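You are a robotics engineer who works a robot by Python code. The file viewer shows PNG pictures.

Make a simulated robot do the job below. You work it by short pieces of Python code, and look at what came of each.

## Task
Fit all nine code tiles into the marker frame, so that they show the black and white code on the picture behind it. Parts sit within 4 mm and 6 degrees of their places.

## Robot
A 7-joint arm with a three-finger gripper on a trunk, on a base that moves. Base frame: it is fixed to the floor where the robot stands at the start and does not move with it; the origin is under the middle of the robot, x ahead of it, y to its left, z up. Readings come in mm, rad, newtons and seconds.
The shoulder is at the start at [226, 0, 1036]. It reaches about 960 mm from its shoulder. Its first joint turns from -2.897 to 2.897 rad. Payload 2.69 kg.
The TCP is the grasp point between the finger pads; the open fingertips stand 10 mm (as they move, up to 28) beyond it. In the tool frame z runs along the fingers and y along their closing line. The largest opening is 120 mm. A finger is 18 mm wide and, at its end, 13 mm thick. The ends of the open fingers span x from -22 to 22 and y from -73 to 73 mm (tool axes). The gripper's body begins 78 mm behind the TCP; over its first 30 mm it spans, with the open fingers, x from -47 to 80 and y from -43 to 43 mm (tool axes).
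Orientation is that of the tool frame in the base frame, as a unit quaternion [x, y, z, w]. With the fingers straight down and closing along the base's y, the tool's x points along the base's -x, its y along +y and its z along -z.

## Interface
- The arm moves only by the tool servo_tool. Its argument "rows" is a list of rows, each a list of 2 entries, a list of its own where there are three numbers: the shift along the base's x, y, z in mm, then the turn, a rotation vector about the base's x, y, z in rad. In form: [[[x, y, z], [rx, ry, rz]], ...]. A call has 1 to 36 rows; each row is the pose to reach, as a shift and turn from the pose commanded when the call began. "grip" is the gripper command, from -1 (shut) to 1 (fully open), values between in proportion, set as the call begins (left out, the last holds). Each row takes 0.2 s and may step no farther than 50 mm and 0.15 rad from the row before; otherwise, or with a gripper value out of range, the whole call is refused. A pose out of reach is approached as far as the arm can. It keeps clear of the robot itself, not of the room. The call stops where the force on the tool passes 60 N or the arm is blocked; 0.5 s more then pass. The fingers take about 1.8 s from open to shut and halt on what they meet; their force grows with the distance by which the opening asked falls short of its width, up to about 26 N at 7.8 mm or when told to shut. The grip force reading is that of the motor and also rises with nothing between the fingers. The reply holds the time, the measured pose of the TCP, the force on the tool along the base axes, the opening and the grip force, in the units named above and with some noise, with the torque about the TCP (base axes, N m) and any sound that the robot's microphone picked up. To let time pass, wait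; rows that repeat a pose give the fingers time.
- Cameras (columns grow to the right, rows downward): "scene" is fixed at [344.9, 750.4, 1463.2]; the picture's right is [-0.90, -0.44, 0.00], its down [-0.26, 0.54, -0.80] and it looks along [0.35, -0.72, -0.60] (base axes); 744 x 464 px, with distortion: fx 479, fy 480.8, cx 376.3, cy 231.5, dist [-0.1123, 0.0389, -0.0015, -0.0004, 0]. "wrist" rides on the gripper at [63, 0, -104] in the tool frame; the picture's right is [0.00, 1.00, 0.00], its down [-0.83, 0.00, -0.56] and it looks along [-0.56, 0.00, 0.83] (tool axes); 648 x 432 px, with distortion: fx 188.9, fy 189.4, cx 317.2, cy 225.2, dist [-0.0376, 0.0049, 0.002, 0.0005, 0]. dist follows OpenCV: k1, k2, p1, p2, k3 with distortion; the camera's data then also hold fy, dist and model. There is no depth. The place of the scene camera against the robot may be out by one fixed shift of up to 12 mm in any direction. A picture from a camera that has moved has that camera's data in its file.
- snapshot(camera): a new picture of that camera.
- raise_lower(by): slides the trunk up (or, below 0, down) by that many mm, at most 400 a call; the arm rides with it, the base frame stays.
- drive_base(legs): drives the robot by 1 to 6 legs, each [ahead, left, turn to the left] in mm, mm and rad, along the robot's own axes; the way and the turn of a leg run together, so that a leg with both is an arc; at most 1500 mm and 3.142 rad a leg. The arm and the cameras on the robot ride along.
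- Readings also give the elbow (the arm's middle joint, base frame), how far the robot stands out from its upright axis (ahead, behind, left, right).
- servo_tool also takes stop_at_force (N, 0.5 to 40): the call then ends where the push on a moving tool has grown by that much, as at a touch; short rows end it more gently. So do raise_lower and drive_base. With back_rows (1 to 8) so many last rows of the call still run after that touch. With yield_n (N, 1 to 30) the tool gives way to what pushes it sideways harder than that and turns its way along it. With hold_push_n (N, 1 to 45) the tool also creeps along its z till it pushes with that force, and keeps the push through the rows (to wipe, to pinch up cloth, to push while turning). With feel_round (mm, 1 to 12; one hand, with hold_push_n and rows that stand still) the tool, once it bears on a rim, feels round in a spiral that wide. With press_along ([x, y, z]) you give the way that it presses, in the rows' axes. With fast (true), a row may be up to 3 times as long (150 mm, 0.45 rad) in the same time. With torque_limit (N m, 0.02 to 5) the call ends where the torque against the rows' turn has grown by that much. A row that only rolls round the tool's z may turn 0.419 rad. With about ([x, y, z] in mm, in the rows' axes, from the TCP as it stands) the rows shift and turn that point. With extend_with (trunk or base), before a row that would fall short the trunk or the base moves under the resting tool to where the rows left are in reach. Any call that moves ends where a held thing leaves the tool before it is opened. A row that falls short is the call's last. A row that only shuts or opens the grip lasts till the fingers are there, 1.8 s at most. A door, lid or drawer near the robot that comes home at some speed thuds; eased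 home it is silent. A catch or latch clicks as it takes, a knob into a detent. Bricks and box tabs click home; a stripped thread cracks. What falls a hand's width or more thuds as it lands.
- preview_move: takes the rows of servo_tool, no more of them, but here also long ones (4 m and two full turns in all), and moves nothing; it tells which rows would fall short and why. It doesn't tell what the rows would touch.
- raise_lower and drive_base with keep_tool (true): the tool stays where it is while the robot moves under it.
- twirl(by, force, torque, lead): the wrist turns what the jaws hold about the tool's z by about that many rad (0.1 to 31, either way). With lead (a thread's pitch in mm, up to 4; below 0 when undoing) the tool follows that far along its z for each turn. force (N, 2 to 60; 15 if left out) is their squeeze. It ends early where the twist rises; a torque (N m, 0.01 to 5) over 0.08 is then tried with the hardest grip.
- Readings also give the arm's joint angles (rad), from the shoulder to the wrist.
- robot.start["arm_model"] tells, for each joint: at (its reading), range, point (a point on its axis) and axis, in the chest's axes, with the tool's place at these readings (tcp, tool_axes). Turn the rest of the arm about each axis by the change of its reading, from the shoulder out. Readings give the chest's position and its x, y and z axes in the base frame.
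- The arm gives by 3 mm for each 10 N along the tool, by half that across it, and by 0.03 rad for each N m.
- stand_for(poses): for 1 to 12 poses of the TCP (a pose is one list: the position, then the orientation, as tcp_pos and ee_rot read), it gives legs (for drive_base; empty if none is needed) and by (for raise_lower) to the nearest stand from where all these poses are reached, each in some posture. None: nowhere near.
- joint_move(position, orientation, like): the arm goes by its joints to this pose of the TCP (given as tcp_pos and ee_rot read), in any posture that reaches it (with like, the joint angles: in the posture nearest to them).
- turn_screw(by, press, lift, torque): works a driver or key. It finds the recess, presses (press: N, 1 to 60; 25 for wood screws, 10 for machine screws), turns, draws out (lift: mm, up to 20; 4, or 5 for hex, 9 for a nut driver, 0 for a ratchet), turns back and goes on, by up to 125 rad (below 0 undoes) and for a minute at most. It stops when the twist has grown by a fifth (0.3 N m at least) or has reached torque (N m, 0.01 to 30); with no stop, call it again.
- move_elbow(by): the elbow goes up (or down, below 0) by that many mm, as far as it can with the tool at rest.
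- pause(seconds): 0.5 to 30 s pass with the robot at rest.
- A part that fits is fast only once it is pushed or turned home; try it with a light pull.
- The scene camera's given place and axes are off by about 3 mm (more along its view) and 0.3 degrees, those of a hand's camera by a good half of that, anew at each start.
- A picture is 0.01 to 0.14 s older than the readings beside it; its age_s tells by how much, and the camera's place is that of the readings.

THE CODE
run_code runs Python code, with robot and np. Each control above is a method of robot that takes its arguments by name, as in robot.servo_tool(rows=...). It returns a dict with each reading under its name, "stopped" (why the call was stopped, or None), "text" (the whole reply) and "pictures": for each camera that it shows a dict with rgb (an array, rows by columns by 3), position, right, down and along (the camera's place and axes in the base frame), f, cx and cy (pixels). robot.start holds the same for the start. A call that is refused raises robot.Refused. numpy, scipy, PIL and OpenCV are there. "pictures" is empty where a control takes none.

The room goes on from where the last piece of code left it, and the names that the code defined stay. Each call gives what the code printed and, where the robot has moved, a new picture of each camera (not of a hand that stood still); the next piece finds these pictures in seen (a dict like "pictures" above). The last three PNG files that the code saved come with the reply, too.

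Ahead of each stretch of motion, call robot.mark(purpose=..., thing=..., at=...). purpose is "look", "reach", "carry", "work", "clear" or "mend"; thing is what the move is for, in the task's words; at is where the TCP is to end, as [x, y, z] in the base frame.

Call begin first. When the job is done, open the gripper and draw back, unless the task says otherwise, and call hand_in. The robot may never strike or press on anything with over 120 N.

Request:
begin()

```text
The code runs in /workdir/runs/start0.
t: 0.0
tcp_pos: [479.0, -189.8, 1126.6]
ee_rot: [-0.001, 1.0, -0.001, 0.0]
contact_force: [0.1, 1.0, -0.1]
ft_torque: [0.01, 0.01, -0.01]
gripper_width: 119.9
grasp_force: 0.1
joint angles: [1.775, 1.962, -0.853, 1.983, -0.866, 1.986, -2.63]
elbow: [186.2, -320.6, 1196.7]
trunk travel left (down, up): [-613.0, 0.0]
robot x, y, heading: [0.1, 1.8, -0.004]
stands out: [529.0, 306.0, 306.0, 399.0]
chest position: [126.1, 0.4, 1036.4]
chest axes: [[1.0, 0.0, 0.0], [0.0, 1.0, 0.0], [0.0, 0.0, 1.0]]
at 0 s; pictures: scene, wrist
```

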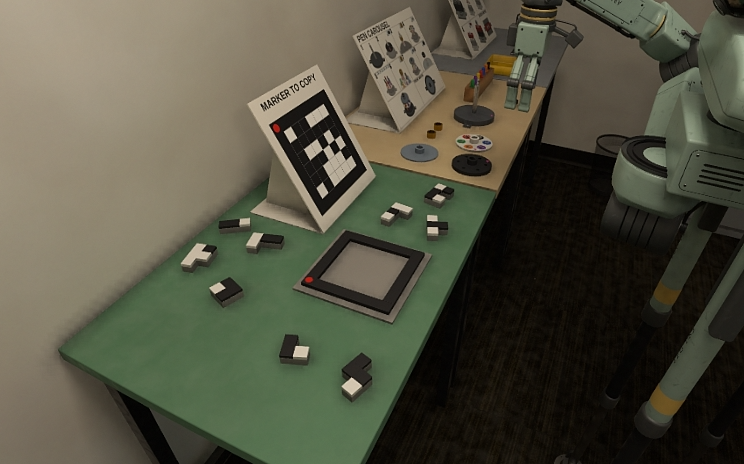

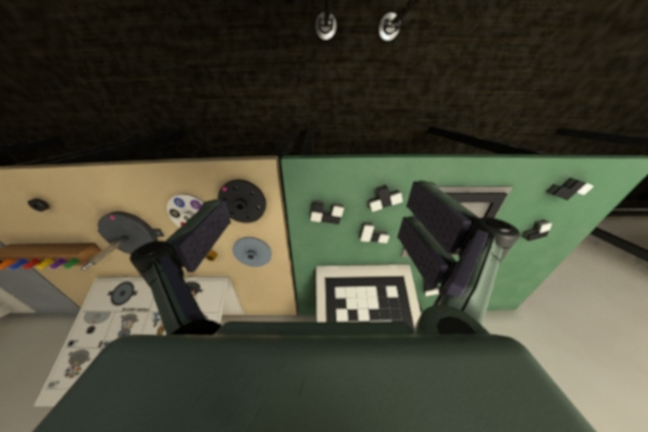

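```python
import cv2, numpy as np
from PIL import Image
S=robot.start
print(S.keys())
for k,p in S['pictures'].items():
    print(k,{kk:(vv if kk!='rgb' else vv.shape) for kk,vv in p.items()})
print(S['arm_model'])
sc=S['pictures']['scene']['rgb']
def crop(img,x0,y0,x1,y1,s,name,g=1.0):
    c=img[y0:y1,x0:x1]
    c=cv2.resize(np.asarray(c,np.float32),None,fx=s,fy=s,interpolation=cv2.INTER_CUBIC)
    c=255*(np.clip(c,0,255)/255)**g
    Image.fromarray(c.astype(np.uint8)).save(name)
crop(sc,230,50,400,240,6,'a.png')
crop(sc,160,170,470,420,4,'b.png')
```

```text
dict_keys(['stopped', 'text', 't', 'tcp_pos', 'ee_rot', 'contact_force', 'ft_torque', 'gripper_width', 'grasp_force', 'joint angles', 'elbow', 'trunk travel left (down, up)', 'robot x, y, heading', 'stands out', 'chest position', 'chest axes', 'pictures', 'arm_model'])
scene {'position': array([ 344.9,  750.4, 1463.2]), 'right': array([-0.8982, -0.4395,  0.    ]), 'down': array([-0.2629,  0.5374, -0.8013]), 'along': array([ 0.3522, -0.7198, -0.5982]), 'f': 479.0, 'cx': 376.3, 'cy': 231.5, 'fy': 480.8, 'dist': array([-0.1123,  0.0389, -0.0015, -0.0004,  0.    ]), 'model': 'radial', 'age_s': 0.101, 'rgb': (464, 744, 3)}
wrist {'position': array([ 415.1, -189.9, 1230. ]), 'right': array([-4.3e-03,  1.0e+00,  6.0e-04]), 'down': array([0.832 , 0.0032, 0.5548]), 'along': array([ 0.5548,  0.0028, -0.832 ]), 'f': 188.9, 'cx': 317.2, 'cy': 225.2, 'fy': 189.4, 'dist': array([-0.0376,  0.0049,  0.002 ,  0.0005,  0.    ]), 'model': 'radial', 'age_s': 0.023, 'rgb': (432, 648, 3)}
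{'at': [1.77483, 1.96192, -0.85364, 1.98217, -0.86603, 1.98688, -2.63021], 'range': [[-2.86234, 2.86234], [-1.15192, 2.16421], [-2.56563, 2.56563], [0.03491, 2.56563], [-2.86234, 2.86234], [-2.00713, 2.00713], [-3.00197, 3.00197]], 'point': [[100.0, 0.0, 100.0], [100.0, 0.0, 0.0], [79.8, -97.8, 41.2], [60.4, -322.6, 158.7], [157.4, -299.1, 226.2], [352.7, -189.7, 325.2], [352.7, -189.7, 255.2]], 'axis': [[0.0, 0.0, -1.0], [-0.9792, 0.2027, 0.0], [-0.1874, -0.9053, 0.3812], [-0.5853, 0.4146, 0.6968], [0.798, 0.4469, 0.4044], [-0.4887, 0.8724, 0.0002], [0.0001, 0.0003, -1.0]], 'slides': [False, False, False, False, False, False, False], 'tcp': [352.7, -189.7, 89.8], 'tool_axes': [[-1.0, 0.0008, -0.0001], [0.0008, 1.0, 0.0003], [0.0001, 0.0003, -1.0]]}
at 0 s; pictures: a.png, b.png
```

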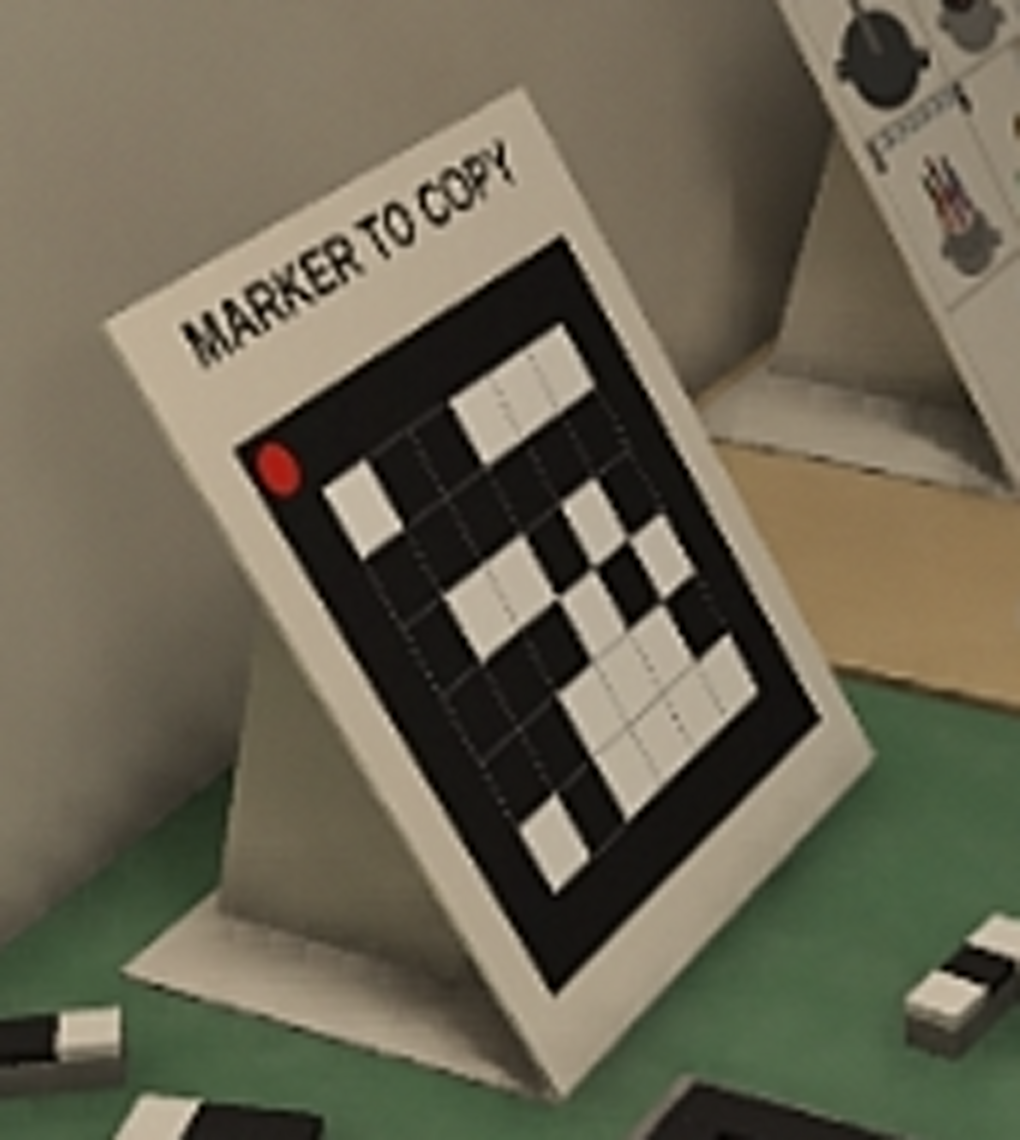

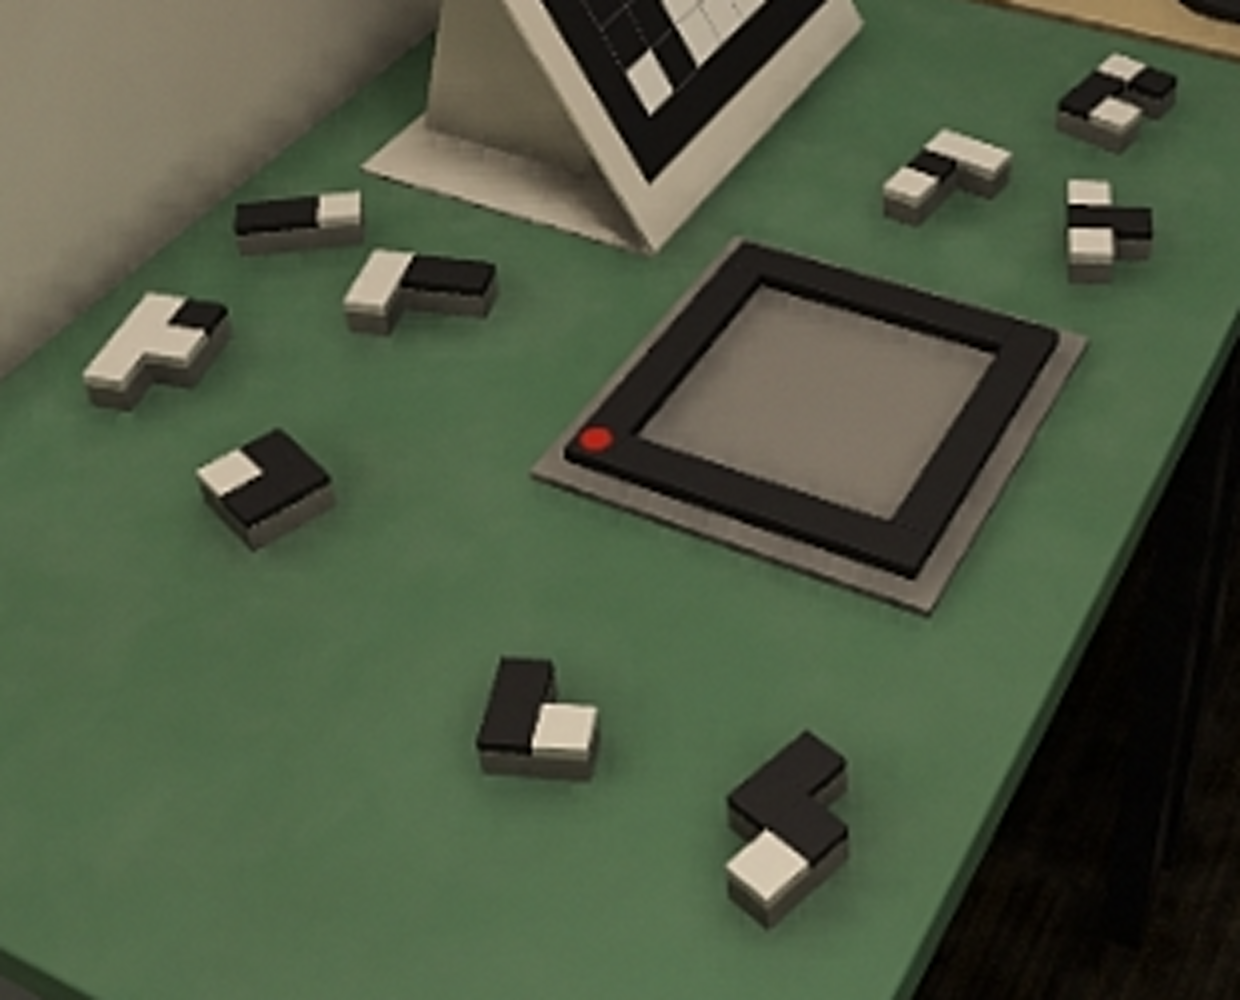

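```python
def avg(cam,n=8):
    ims=[];ps=[]
    for i in range(n):
        r=robot.snapshot(camera=cam); p=r['pictures'][cam]; ims.append(p['rgb'].astype(np.float32)); ps.append(p)
    q=dict(ps[-1]); q['rgb']=np.mean(ims,0)
    for k in ('position','right','down','along'): q[k]=np.mean([p[k] for p in ps],0)
    return q
SC0=avg('scene',10); W0=avg('wrist',10)
def camR(p):
    R=np.array([p['right'],p['down'],p['along']],float); u,s,vt=np.linalg.svd(R); return u@vt
def K(p): return np.array([[p['f'],0,p['cx']],[0,p['fy'],p['cy']],[0,0,1.]])
def proj(p,X):
    X=np.asarray(X,float); sh=X.shape[:-1]
    c=(X.reshape(-1,3)-p['position'])@camR(p).T
    x=c[:,0]/c[:,2]; y=c[:,1]/c[:,2]; k1,k2,p1,p2,k3=p['dist']; r2=x*x+y*y
    d=1+k1*r2+k2*r2**2+k3*r2**3
    xd=x*d+2*p1*x*y+p2*(r2+2*x*x); yd=y*d+p1*(r2+2*y*y)+2*p2*x*y
    return np.stack([p['f']*xd+p['cx'],p['fy']*yd+p['cy']],-1).reshape(*sh,2)
def ray(p,uv):
    uv=np.asarray(uv,float).reshape(-1,1,2)
    n=cv2.undistortPointsIter(uv,K(p),np.array(p['dist'],float),None,None,(3,100,1e-9)).reshape(-1,2)
    d=np.c_[n,np.ones(len(n))]@camR(p); return d/np.linalg.norm(d,axis=1)[:,None]
def onz(p,uv,z):
    d=ray(p,uv); return p['position']+d*((z-p['position'][2])/d[:,2])[:,None]
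def tri(obs):
    A=np.zeros((3,3));b=np.zeros(3)
    for p,uv in obs:
        d=ray(p,uv)[0];M=np.eye(3)-np.outer(d,d);A+=M;b+=M@p['position']
    X=np.linalg.solve(A,b)
    return X,[np.round(proj(p,X)-uv,2) for p,uv in obs]
crop(W0['rgb'],270,140,648,340,4,'a.png')
crop(SC0['rgb'],280,170,470,330,7,'b.png',0.7)
print(W0['position'], robot.snapshot(camera='scene')['text'])
```

```text
[ 415.1 -189.9 1230. ] taken
at 0 s; pictures: a.png, b.png
```

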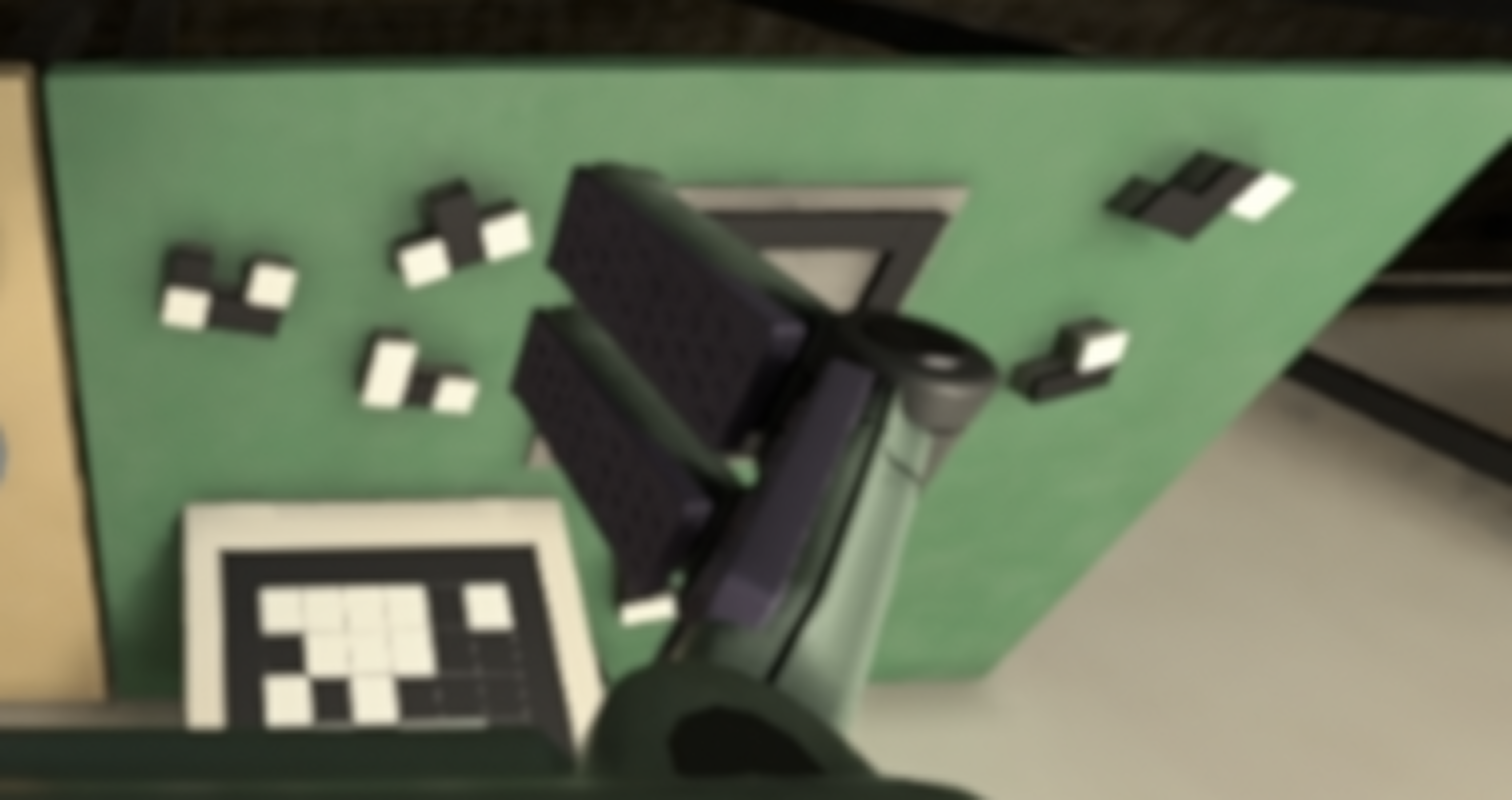

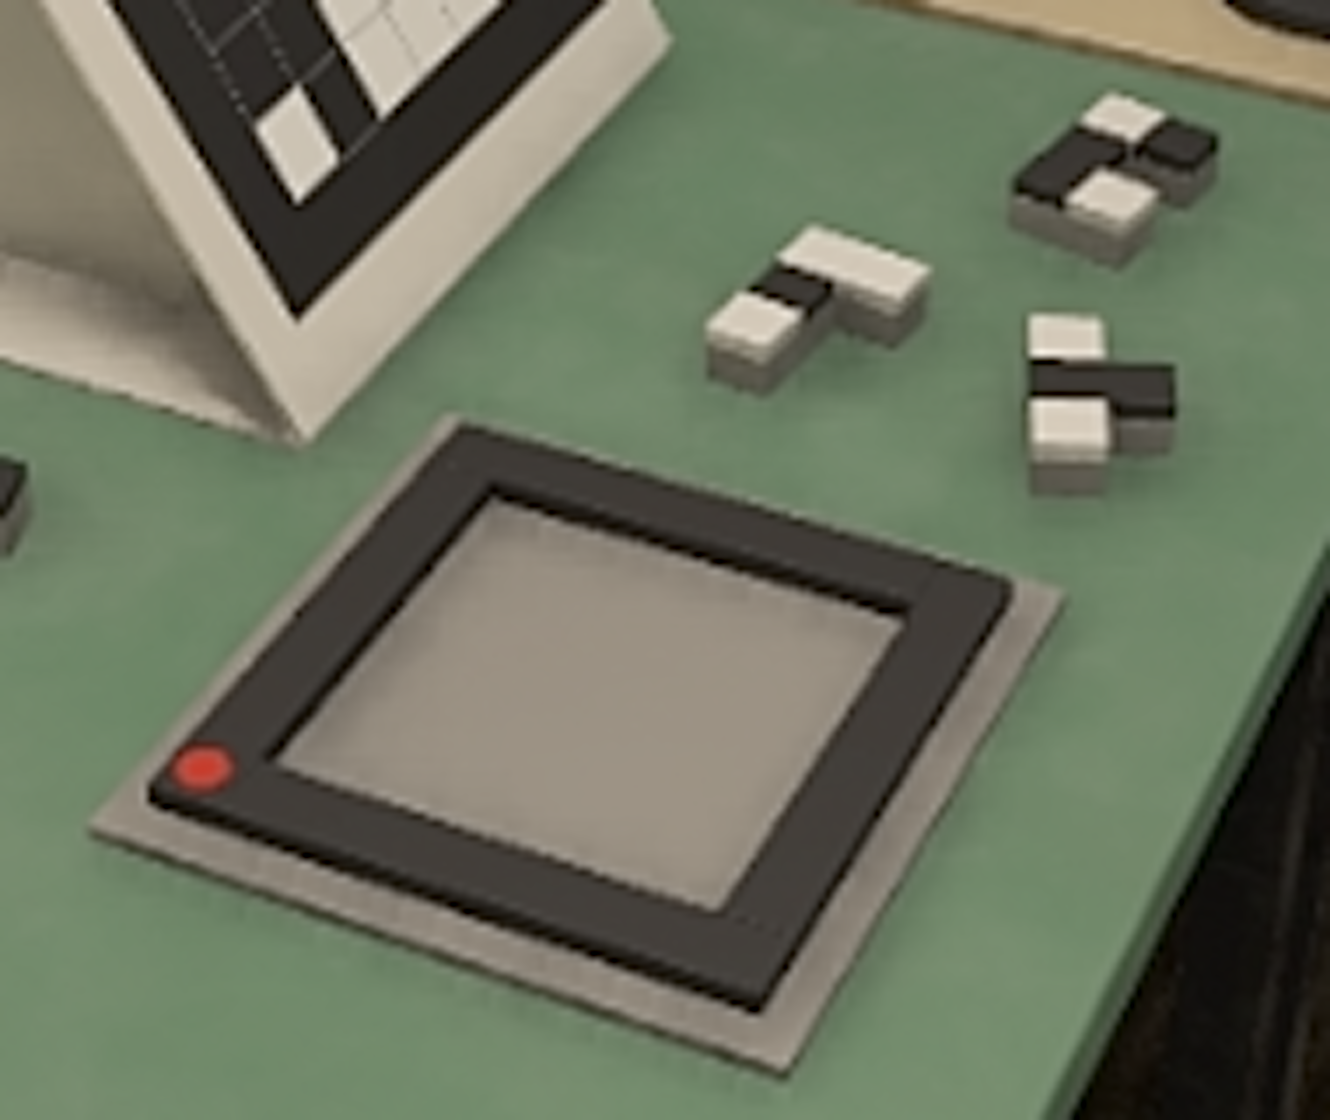

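```python
def cs(u,v,x0,y0,s): return np.array([x0+(u+.5)/s-.5,y0+(v+.5)/s-.5])
w=lambda u,v: cs(u,v,270,140,4); s7=lambda u,v: cs(u,v,280,170,7); s4=lambda u,v: cs(u,v,160,170,4)
prs={'U1':(w(186,307),s7(1123,115)),'U2':(w(271,285),s7(1112,193)),'T1':(w(423,262),s7(1066,332)),'T2':(w(505,235),s7(1070,418)),'L':(w(455,395),s7(752,318)),
'l3':(w(1101,350),s4(566,722)),'W':(w(1261,196),s4(767,862)),'plate':(w(970,188),s7(787,1070)),'pic1':(w(184,504),s7(672,40)),'pic2':(w(558,498),s7(303,445)),'fr':(w(950,211),s7(760,995))}
for k,(a,b) in prs.items():
    X,e=tri([(W0,a),(SC0,b)]); print(k,X.round(1),e)
def top(p,z,xr,yr,s,name=None,g=0.8,grid=50):
    # image: up=+x, right=-y
    xs=np.arange(xr[1],xr[0],-1/s); ys=np.arange(yr[1],yr[0],-1/s)
    Y,X=np.meshgrid(ys,xs); uv=proj(p,np.stack([X,Y,np.full_like(X,z)],-1)).astype(np.float32)
    im=cv2.remap(np.asarray(p['rgb'],np.float32),uv[...,0],uv[...,1],cv2.INTER_CUBIC)
    im=(255*(np.clip(im,0,255)/255)**g).astype(np.uint8)
    if grid:
        for x in range(int(np.ceil(xr[0]/grid))*grid,int(xr[1]),grid):
            r=int((xr[1]-x)*s); cv2.line(im,(0,r),(12,r),(255,255,0),1); cv2.putText(im,str(x),(14,r+4),0,0.4,(255,255,0),1)
        for y in range(int(np.ceil(yr[0]/grid))*grid,int(yr[1]),grid):
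            c=int((yr[1]-y)*s); cv2.line(im,(c,0),(c,12),(255,255,0),1); cv2.putText(im,str(y),(c-12,24),0,0.4,(255,255,0),1)
    if name: Image.fromarray(im).save(name)
    return im
```

```text
U1 [ 635.1 -191.3  868.9] [array([-0.07,  1.07]), array([0.75, 0.67])]
U2 [ 621.6 -144.5  868.2] [array([-0.07,  1.23]), array([0.9 , 0.76])]
T1 [606.8 -63.1 868.5] [array([-0.1,  1.3]), array([1.02, 0.8 ])]
T2 [590.1 -22.1 868.5] [array([-0.11,  1.23]), array([1.  , 0.73])]
L [697.5 -27.5 867.9] [array([-0.08,  1.13]), array([0.87, 0.92])]
l3 [661.8 366.4 867.7] [array([-0.14,  1.16]), array([1.35, 1.21])]
W [560.5 388.1 867.7] [array([-0.37,  1.18]), array([1.42, 0.97])]
plate [564.7 237.  852.9] [array([-0.19,  0.83]), array([0.88, 0.58])]
pic1 [ 806.7 -192.8  852.5] [array([-0.12,  1.03]), array([0.64, 0.93])]
pic2 [801.3  72.  851.6] [array([-0.04,  0.93]), array([0.76, 0.97])]
fr [576.5 224.7 861. ] [array([-0.3 ,  1.49]), array([1.55, 1.07])]
at 0 s; pictures: none, as the robot has not moved
```

```python
top(SC0,868,(500,1060),(-260,480),2.0,'a.png',0.7)
src=np.float32([cs(u,v,230,50,6) for u,v in [(233,448),(563,234),(821,717),(556,996)]])
H=cv2.getPerspectiveTransform(src,np.float32([(40,40),(680,40),(680,680),(40,680)]))
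im=cv2.warpPerspective(SC0['rgb'],H,(720,720),flags=cv2.INTER_CUBIC)
Image.fromarray(np.clip(im,0,255).astype(np.uint8)).save('b.png')
code=np.array([[im[160+80*r-15:160+80*r+15,160+80*c-15:160+80*c+15].mean()>90 for c in range(6)] for r in range(6)]).astype(int)
print(code,code.sum())
```

```text
[[1 0 0 1 1 1]
 [0 0 0 0 0 0]
 [0 1 1 0 1 0]
 [0 0 0 1 0 1]
 [0 0 1 1 1 0]
 [1 0 1 1 1 1]] 17
at 0 s; pictures: a.png, b.png
```

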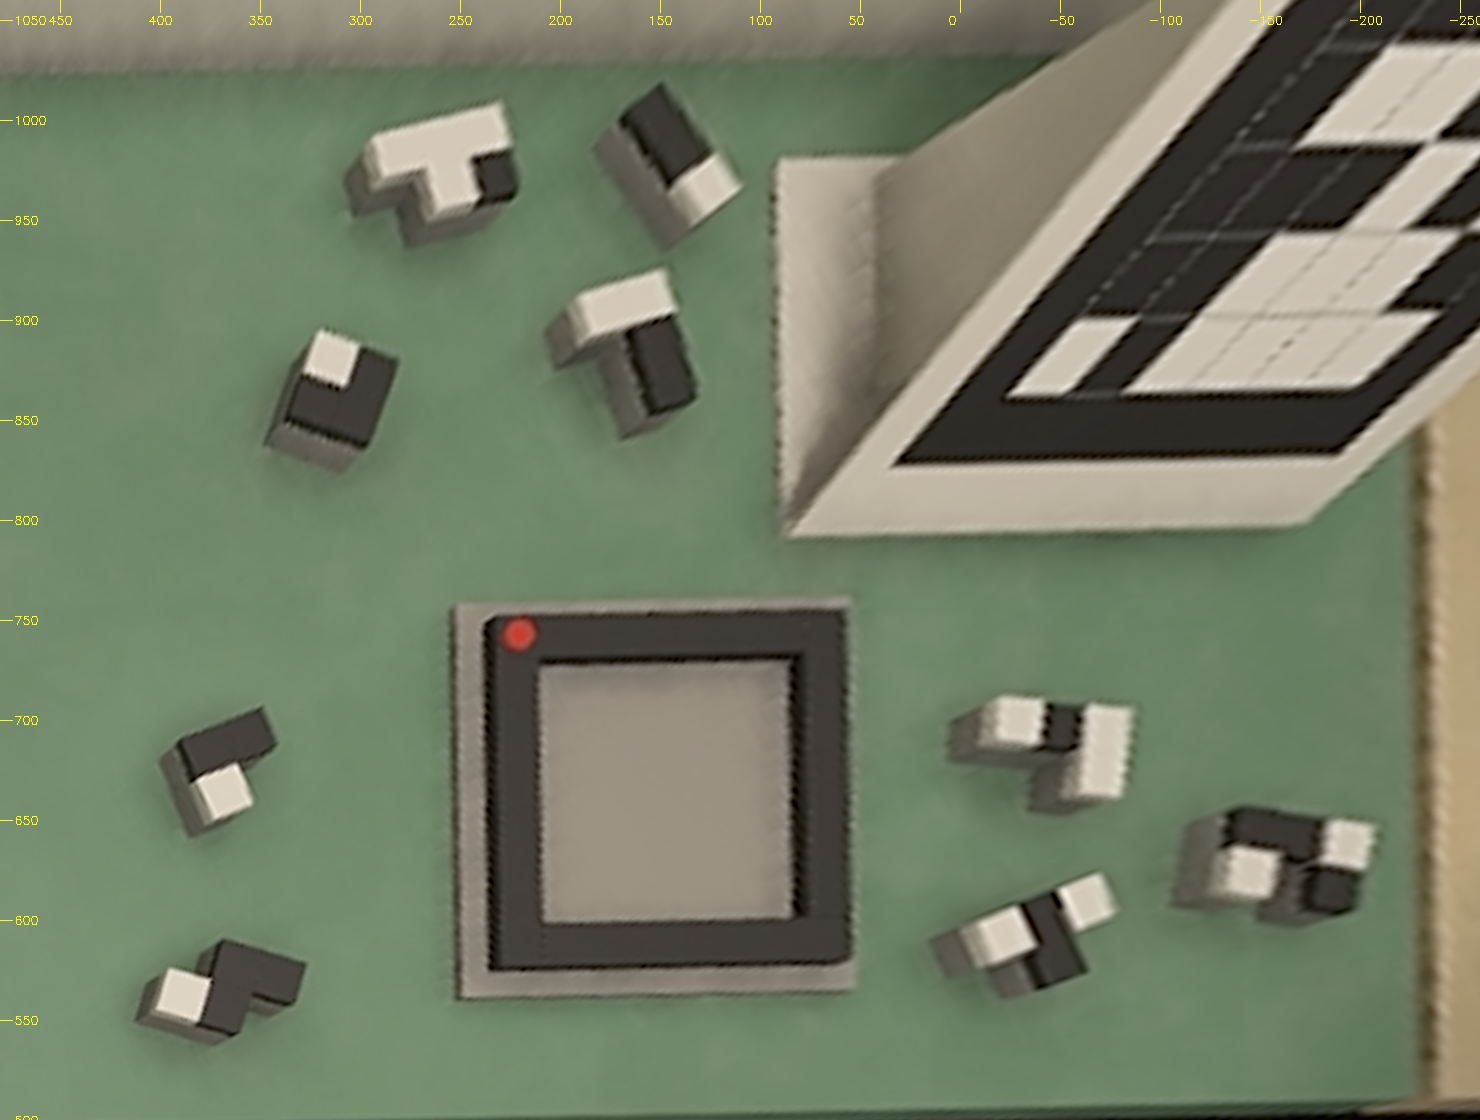

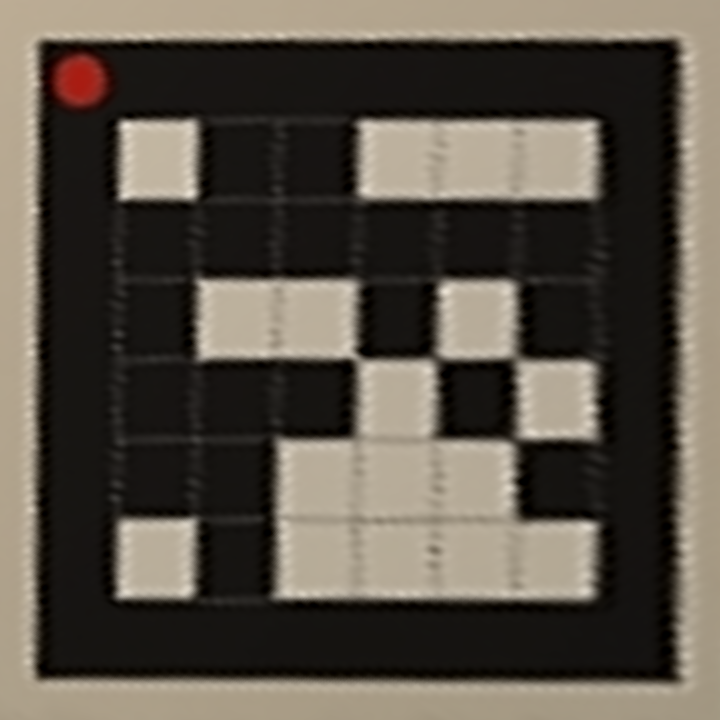

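```python
shapes={'P':['WWW','.WB'],'I':['B','B','W'],'J':['WW','.B','.B'],'O':['WB','BB'],'V':['BB','W.'],'S':['.BB','WB.'],'L':['WBW','..W'],'T':['WBW','.B.'],'U':['BBW','W.B']}
cells={k:[(r,c,int(ch=='W')) for r,row in enumerate(v) for c,ch in enumerate(row) if ch!='.'] for k,v in shapes.items()}
def rotc(cs_,k):
    for _ in range(k%4): cs_=[(-c,r,w_) for r,c,w_ in cs_]  # ccw seen from above
    return cs_
pl={}
for n,c0 in cells.items():
    pl[n]=[]
    for k in range(4):
        cc=rotc(c0,k)
        for dr in range(-3,9):
            for dc in range(-3,9):
                if all(0<=r+dr<6 and 0<=c+dc<6 and code[r+dr,c+dc]==w_ for r,c,w_ in cc):
                    pl[n].append((k,dr,dc,frozenset((r+dr,c+dc) for r,c,w_ in cc)))
sols=[]
def rec(names,used,cur):
    if not names: sols.append(dict(cur));return
    n=names[0]
    for p in pl[n]:
        if not (p[3]&used): cur[n]=p; rec(names[1:],used|p[3],cur)
rec(sorted(pl,key=lambda n:len(pl[n])),frozenset(),{})
for s in sols:
    g=[[' ']*6 for _ in range(6)]
    for n,p in s.items():
        for r,c in p[3]: g[r][c]=n if code[r,c] else n.lower()
    print('\n'.join(' '.join(r) for r in g),{n:p[:3] for n,p in s.items()},'\n')
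crop(SC0['rgb'],270,325,385,410,12,'a.png',0.6)
crop(SC0['rgb'],172,210,295,315,11,'b.png',0.6)
crop(SC0['rgb'],480,0,600,120,9,'c.png',0.7)
```

```text
U u s S J J
u s s o o j
u U T o O j
i t t P p L
i v T P P l
I v V P L L {'P': (1, 5, 3), 'J': (0, 0, 4), 'U': (1, 2, 0), 'L': (3, 3, 5), 'S': (2, 1, 3), 'T': (3, 2, 2), 'O': (2, 2, 4), 'I': (0, 3, 0), 'V': (1, 5, 1)}
at 0 s; pictures: a.png, b.png, c.png
```

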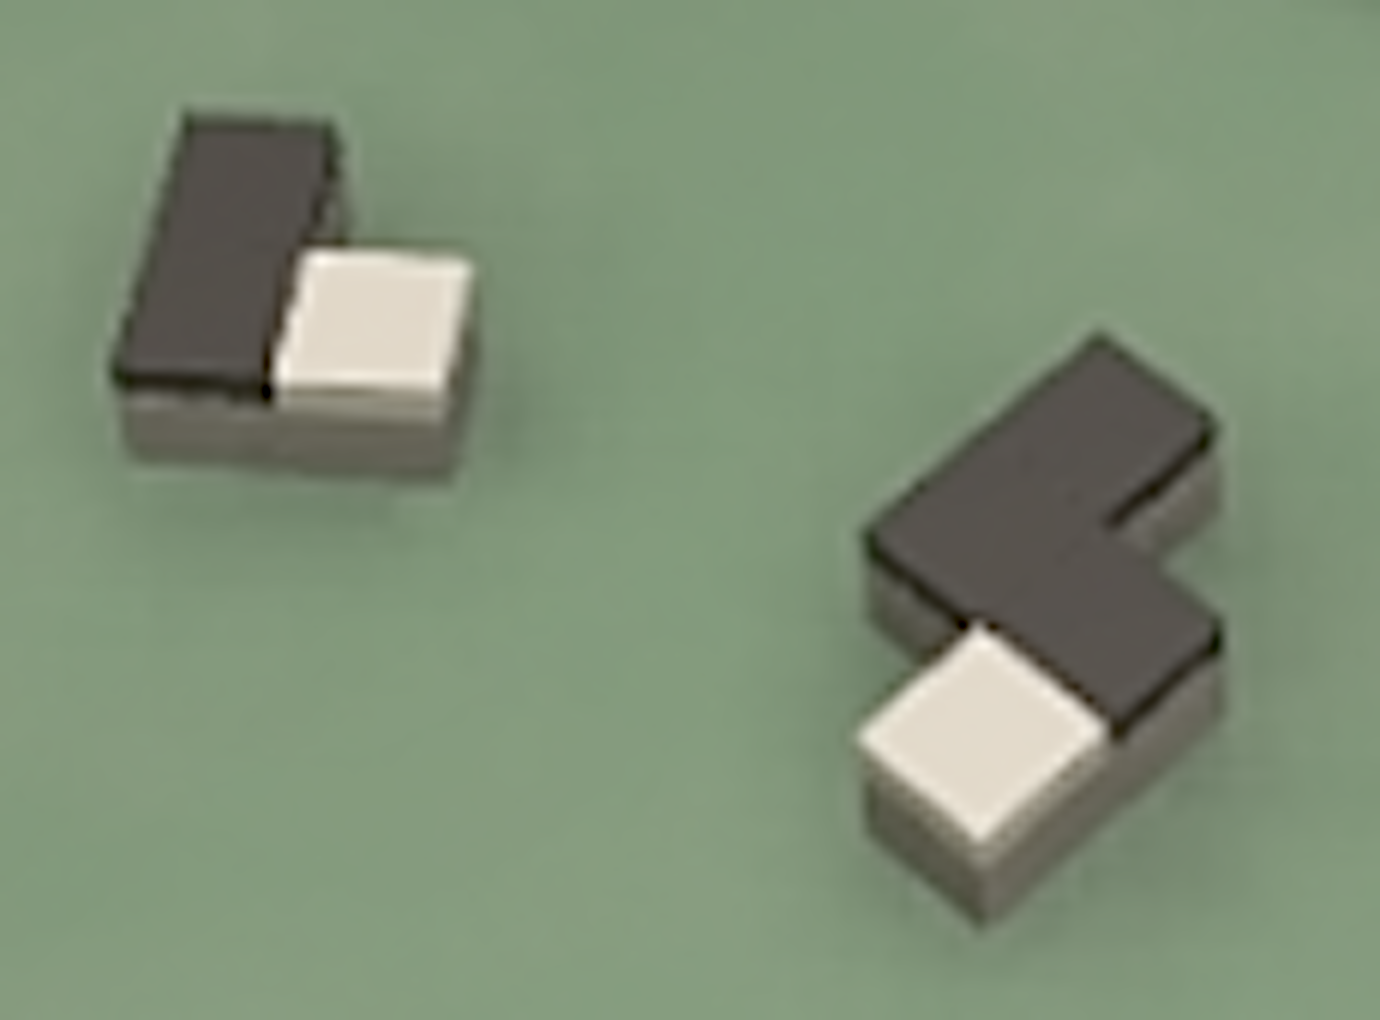

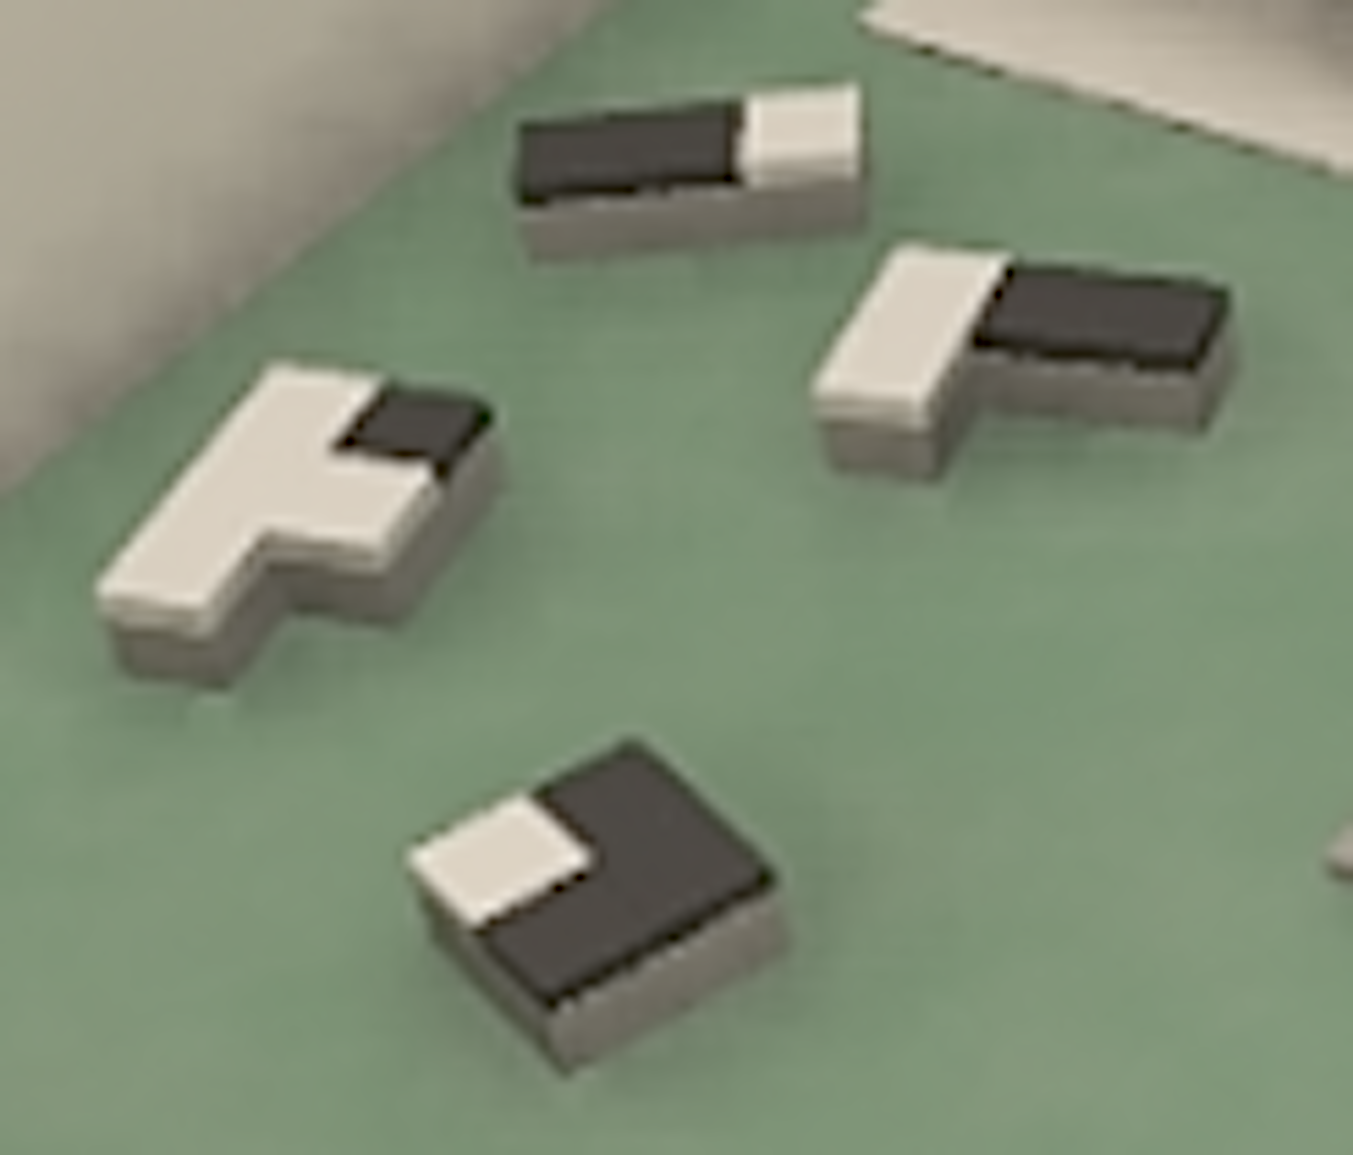

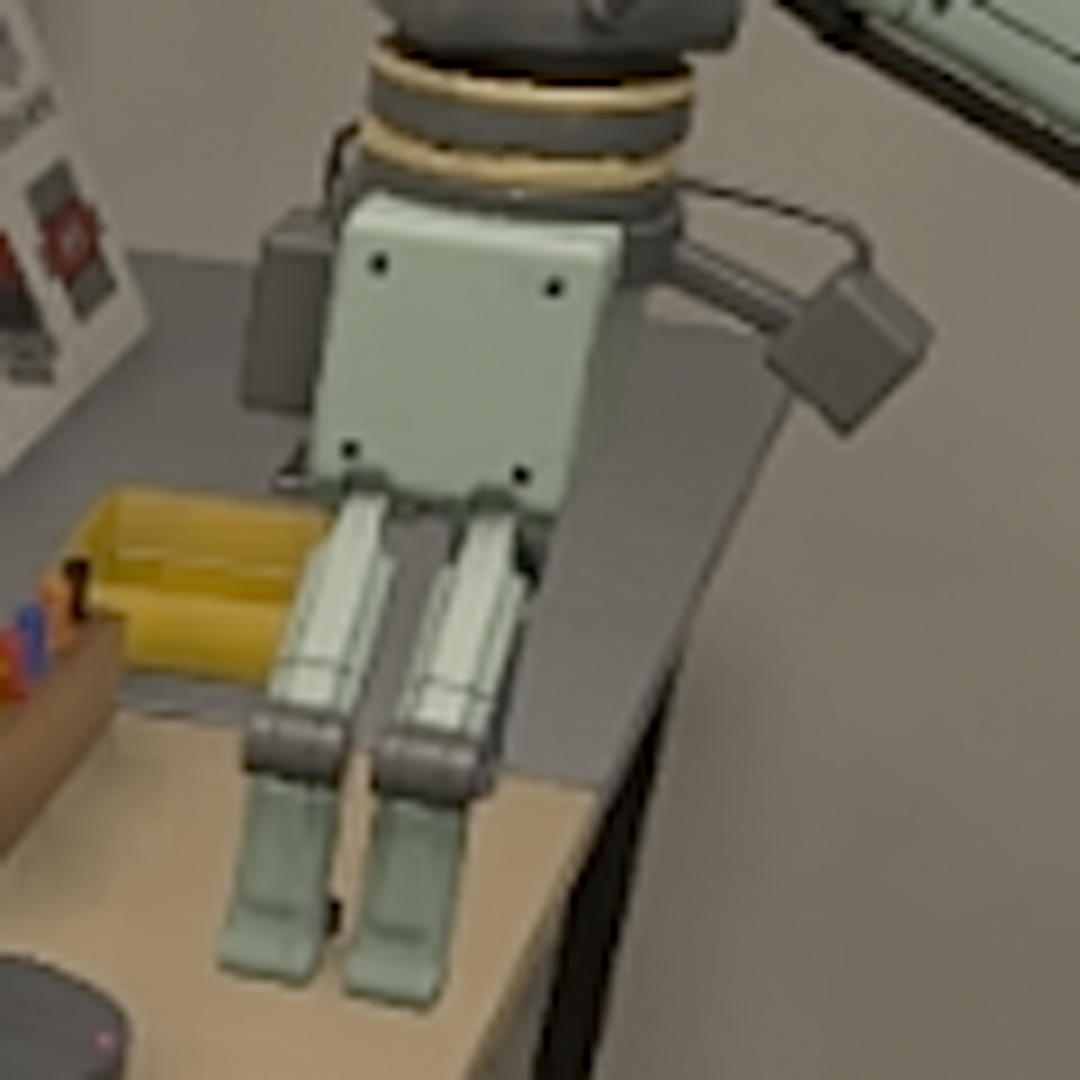

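```python
import time, os
from scipy.optimize import least_squares
from scipy.spatial.transform import Rotation as Rot
print(os.cpu_count())
SOL=sols[0]
G=dict(a=22.,g=0.5,g2=0.5,h=16.,t=4.,fi=66.5,fo=88.5,fp=98.,fh=8.,ph=3.)
cen={n:np.mean([(r,c) for r,c,_ in v],0) for n,v in cells.items()}
def Rz(t): return np.array([[np.cos(t),-np.sin(t),0],[np.sin(t),np.cos(t),0],[0,0,1.]])
def boxsides(x0,x1,y0,y1,z0,z1):
    return {(1,0):[(x1,y0,z0),(x1,y1,z0),(x1,y1,z1),(x1,y0,z1)],(-1,0):[(x0,y0,z0),(x0,y1,z0),(x0,y1,z1),(x0,y0,z1)],
            (0,1):[(x0,y1,z0),(x1,y1,z0),(x1,y1,z1),(x0,y1,z1)],(0,-1):[(x0,y0,z0),(x1,y0,z0),(x1,y0,z1),(x0,y0,z1)]}
def rect(x0,x1,y0,y1,z): return [(x0,y0,z),(x1,y0,z),(x1,y1,z),(x0,y1,z)]
def tile_polys(n,pos,R,G,lay=0):
    # origin: centroid of top face
    a=G['a']; occ={(r,c) for r,c,_ in cells[n]}; out=[]
    for r,c,w_ in cells[n]:
        cx=-(r-cen[n][0])*a; cy=-(c-cen[n][1])*a
        def ext(g): return (cx-a/2+g*((r+1,c) not in occ),cx+a/2-g*((r-1,c) not in occ),cy-a/2+g*((r,c+1) not in occ),cy+a/2-g*((r,c-1) not in occ))
        zm=-G['h']+G['fh']
        for (g,z0,z1,L,lab) in ((G['g2'],-G['h'],zm,2,'g'),(G['g2'],zm,-G['t'],4,'g'),(G['g'],-G['t'],0,6,'w' if w_ else 'b')):
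            for d,q in boxsides(*ext(g),z0,z1).items():
                if (r-d[0],c-d[1]) not in occ: out.append((L+lay,(n,lab,d),q,(d[0],d[1],0)))
        if G['g2']<G['g']: out.append((5+lay,(n,'g','top'),rect(*ext(G['g2']),-G['t']),(0,0,1)))
        out.append((7+lay,(n,'w' if w_ else 'b','top'),rect(*ext(G['g']),0),(0,0,1)))
    return [(L,lab,np.array(q)@R.T+pos,R@np.array(nn,float)) for L,lab,q,nn in out]
def frame_polys(pos,R,G):
    # origin: centre at wall top
    fi,fo,fp,fh,ph=[G[k] for k in('fi','fo','fp','fh','ph')]; out=[]
    for d,q in boxsides(-fp,fp,-fp,fp,-fh-ph,-fh).items(): out.append((0,('F','ps',d),q,(*d,0)))
    out.append((1,('F','p','top'),rect(-fp,fp,-fp,fp,-fh),(0,0,1)))
    out.append((1.5,('F','pin','top'),rect(-fi-5,fi+5,-fi-5,fi+5,-fh),(0,0,1)))
    for d,q in boxsides(-fo,fo,-fo,fo,-fh,0).items(): out.append((2,('F','o',d),q,(*d,0)))
    for d,q in boxsides(-fi,fi,-fi,fi,-fh,0).items(): out.append((1.8,('F','i',d),q,(-d[0],-d[1],0)))
    for i,e in enumerate([(fi,fo,-fo,fo),(-fo,-fi,-fo,fo),(-fi,fi,fi,fo),(-fi,fi,-fo,-fi)]): out.append((3,('F','b','top'),rect(*e,0),(0,0,1)))
    m=(fi+fo)/2; tt=np.linspace(0,2*np.pi,24,endpoint=False)
    out.append((3.5,('F','red','top'),np.c_[m+G.get('rr',8)*np.cos(tt),m+G.get('rr',8)*np.sin(tt),0*tt+0.3],(0,0,1)))
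    return [(L,lab,np.array(q)@R.T+pos,R@np.array(nn,float)) for L,lab,q,nn in out]
def projpolys(p,polys):
    C=p['position']; vis=[(L,-np.linalg.norm(q.mean(0)[:2]-C[:2]),lab,q) for L,lab,q,nn in polys if (C-q[0])@nn>0]
    vis.sort(key=lambda v:v[:2]); pts=[];idx=[0]
    for _,_,lab,q in vis:
        m=1 if np.ptp(q,axis=0).max()<30 else 12
        if m>1:
            t=np.arange(m)[None,:,None]/m; q=(q[:,None]*(1-t)+np.roll(q,-1,0)[:,None]*t).reshape(-1,3)
        pts.append(q); idx.append(idx[-1]+len(q))
    P=np.concatenate(pts); Rc=camR(p); c=(P-C)@Rc.T
    rr=np.hypot(c[:,0],c[:,1]); c[:,2]=np.maximum(c[:,2],rr/3.0)
    uv=proj(p,c@Rc+C)
    return [(v[2],uv[idx[i]:idx[i+1]]) for i,v in enumerate(vis)]
def labimg(p,polys,roi,ss,labs):
    x0,y0,x1,y1=roi; im=np.zeros(((y1-y0)*ss,(x1-x0)*ss),np.uint8)
    for lab,uv in projpolys(p,polys):
        if lab not in labs: labs[lab]=len(labs)+1
        q=((uv-[x0,y0]+.5)*ss-.5)
        cv2.fillPoly(im,[np.round(q*16).astype(np.int32)],labs[lab],cv2.LINE_8,4)
    return im
def overlay(p,polys,roi,s,name,g=0.7,tops=False):
    x0,y0,x1,y1=roi
    c=cv2.resize(np.asarray(p['rgb'],np.float32)[y0:y1,x0:x1],None,fx=s,fy=s,interpolation=cv2.INTER_CUBIC)
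    c=(255*(np.clip(c,0,255)/255)**g).astype(np.uint8)
    li=labimg(p,polys,roi,s,{}); e=(li!=np.roll(li,1,0))|(li!=np.roll(li,1,1)); c[e]=(255,0,255)
    if name: Image.fromarray(c).save(name)
    return c
def autoroi(p,polys,m=8):
    uv=np.concatenate([u for _,u in projpolys(p,polys)]); H_,W_=p['rgb'].shape[:2]
    return (max(0,int(uv[:,0].min())-m),max(0,int(uv[:,1].min())-m),min(W_,int(uv[:,0].max())+m+1),min(H_,int(uv[:,1].max())+m+1))
d2r=np.pi/180
init={'P':(979,253,15),'I':(983,141,33),'J':(895,159,17),'O':(866,309,-22),'V':(680,365,22),'S':(567,365,-16),'L':(689,-54,-4),'T':(593,-44,22),'U':(634,-167,-5)}
TP={n:np.array([x,y,868,t*d2r]) for n,(x,y,t) in init.items()}
FP=np.array([668,137,861,1.2*d2r])
def allpolys(TP,FP,G): return sum([tile_polys(n,v[:3],Rz(v[3]),G) for n,v in TP.items()],[])+frame_polys(FP[:3],Rz(FP[3]),G)
_=overlay(SC0,allpolys(TP,FP,G),(170,175,465,410),5,'a.png')
```

```text
2
at 0 s; pictures: a.png
```

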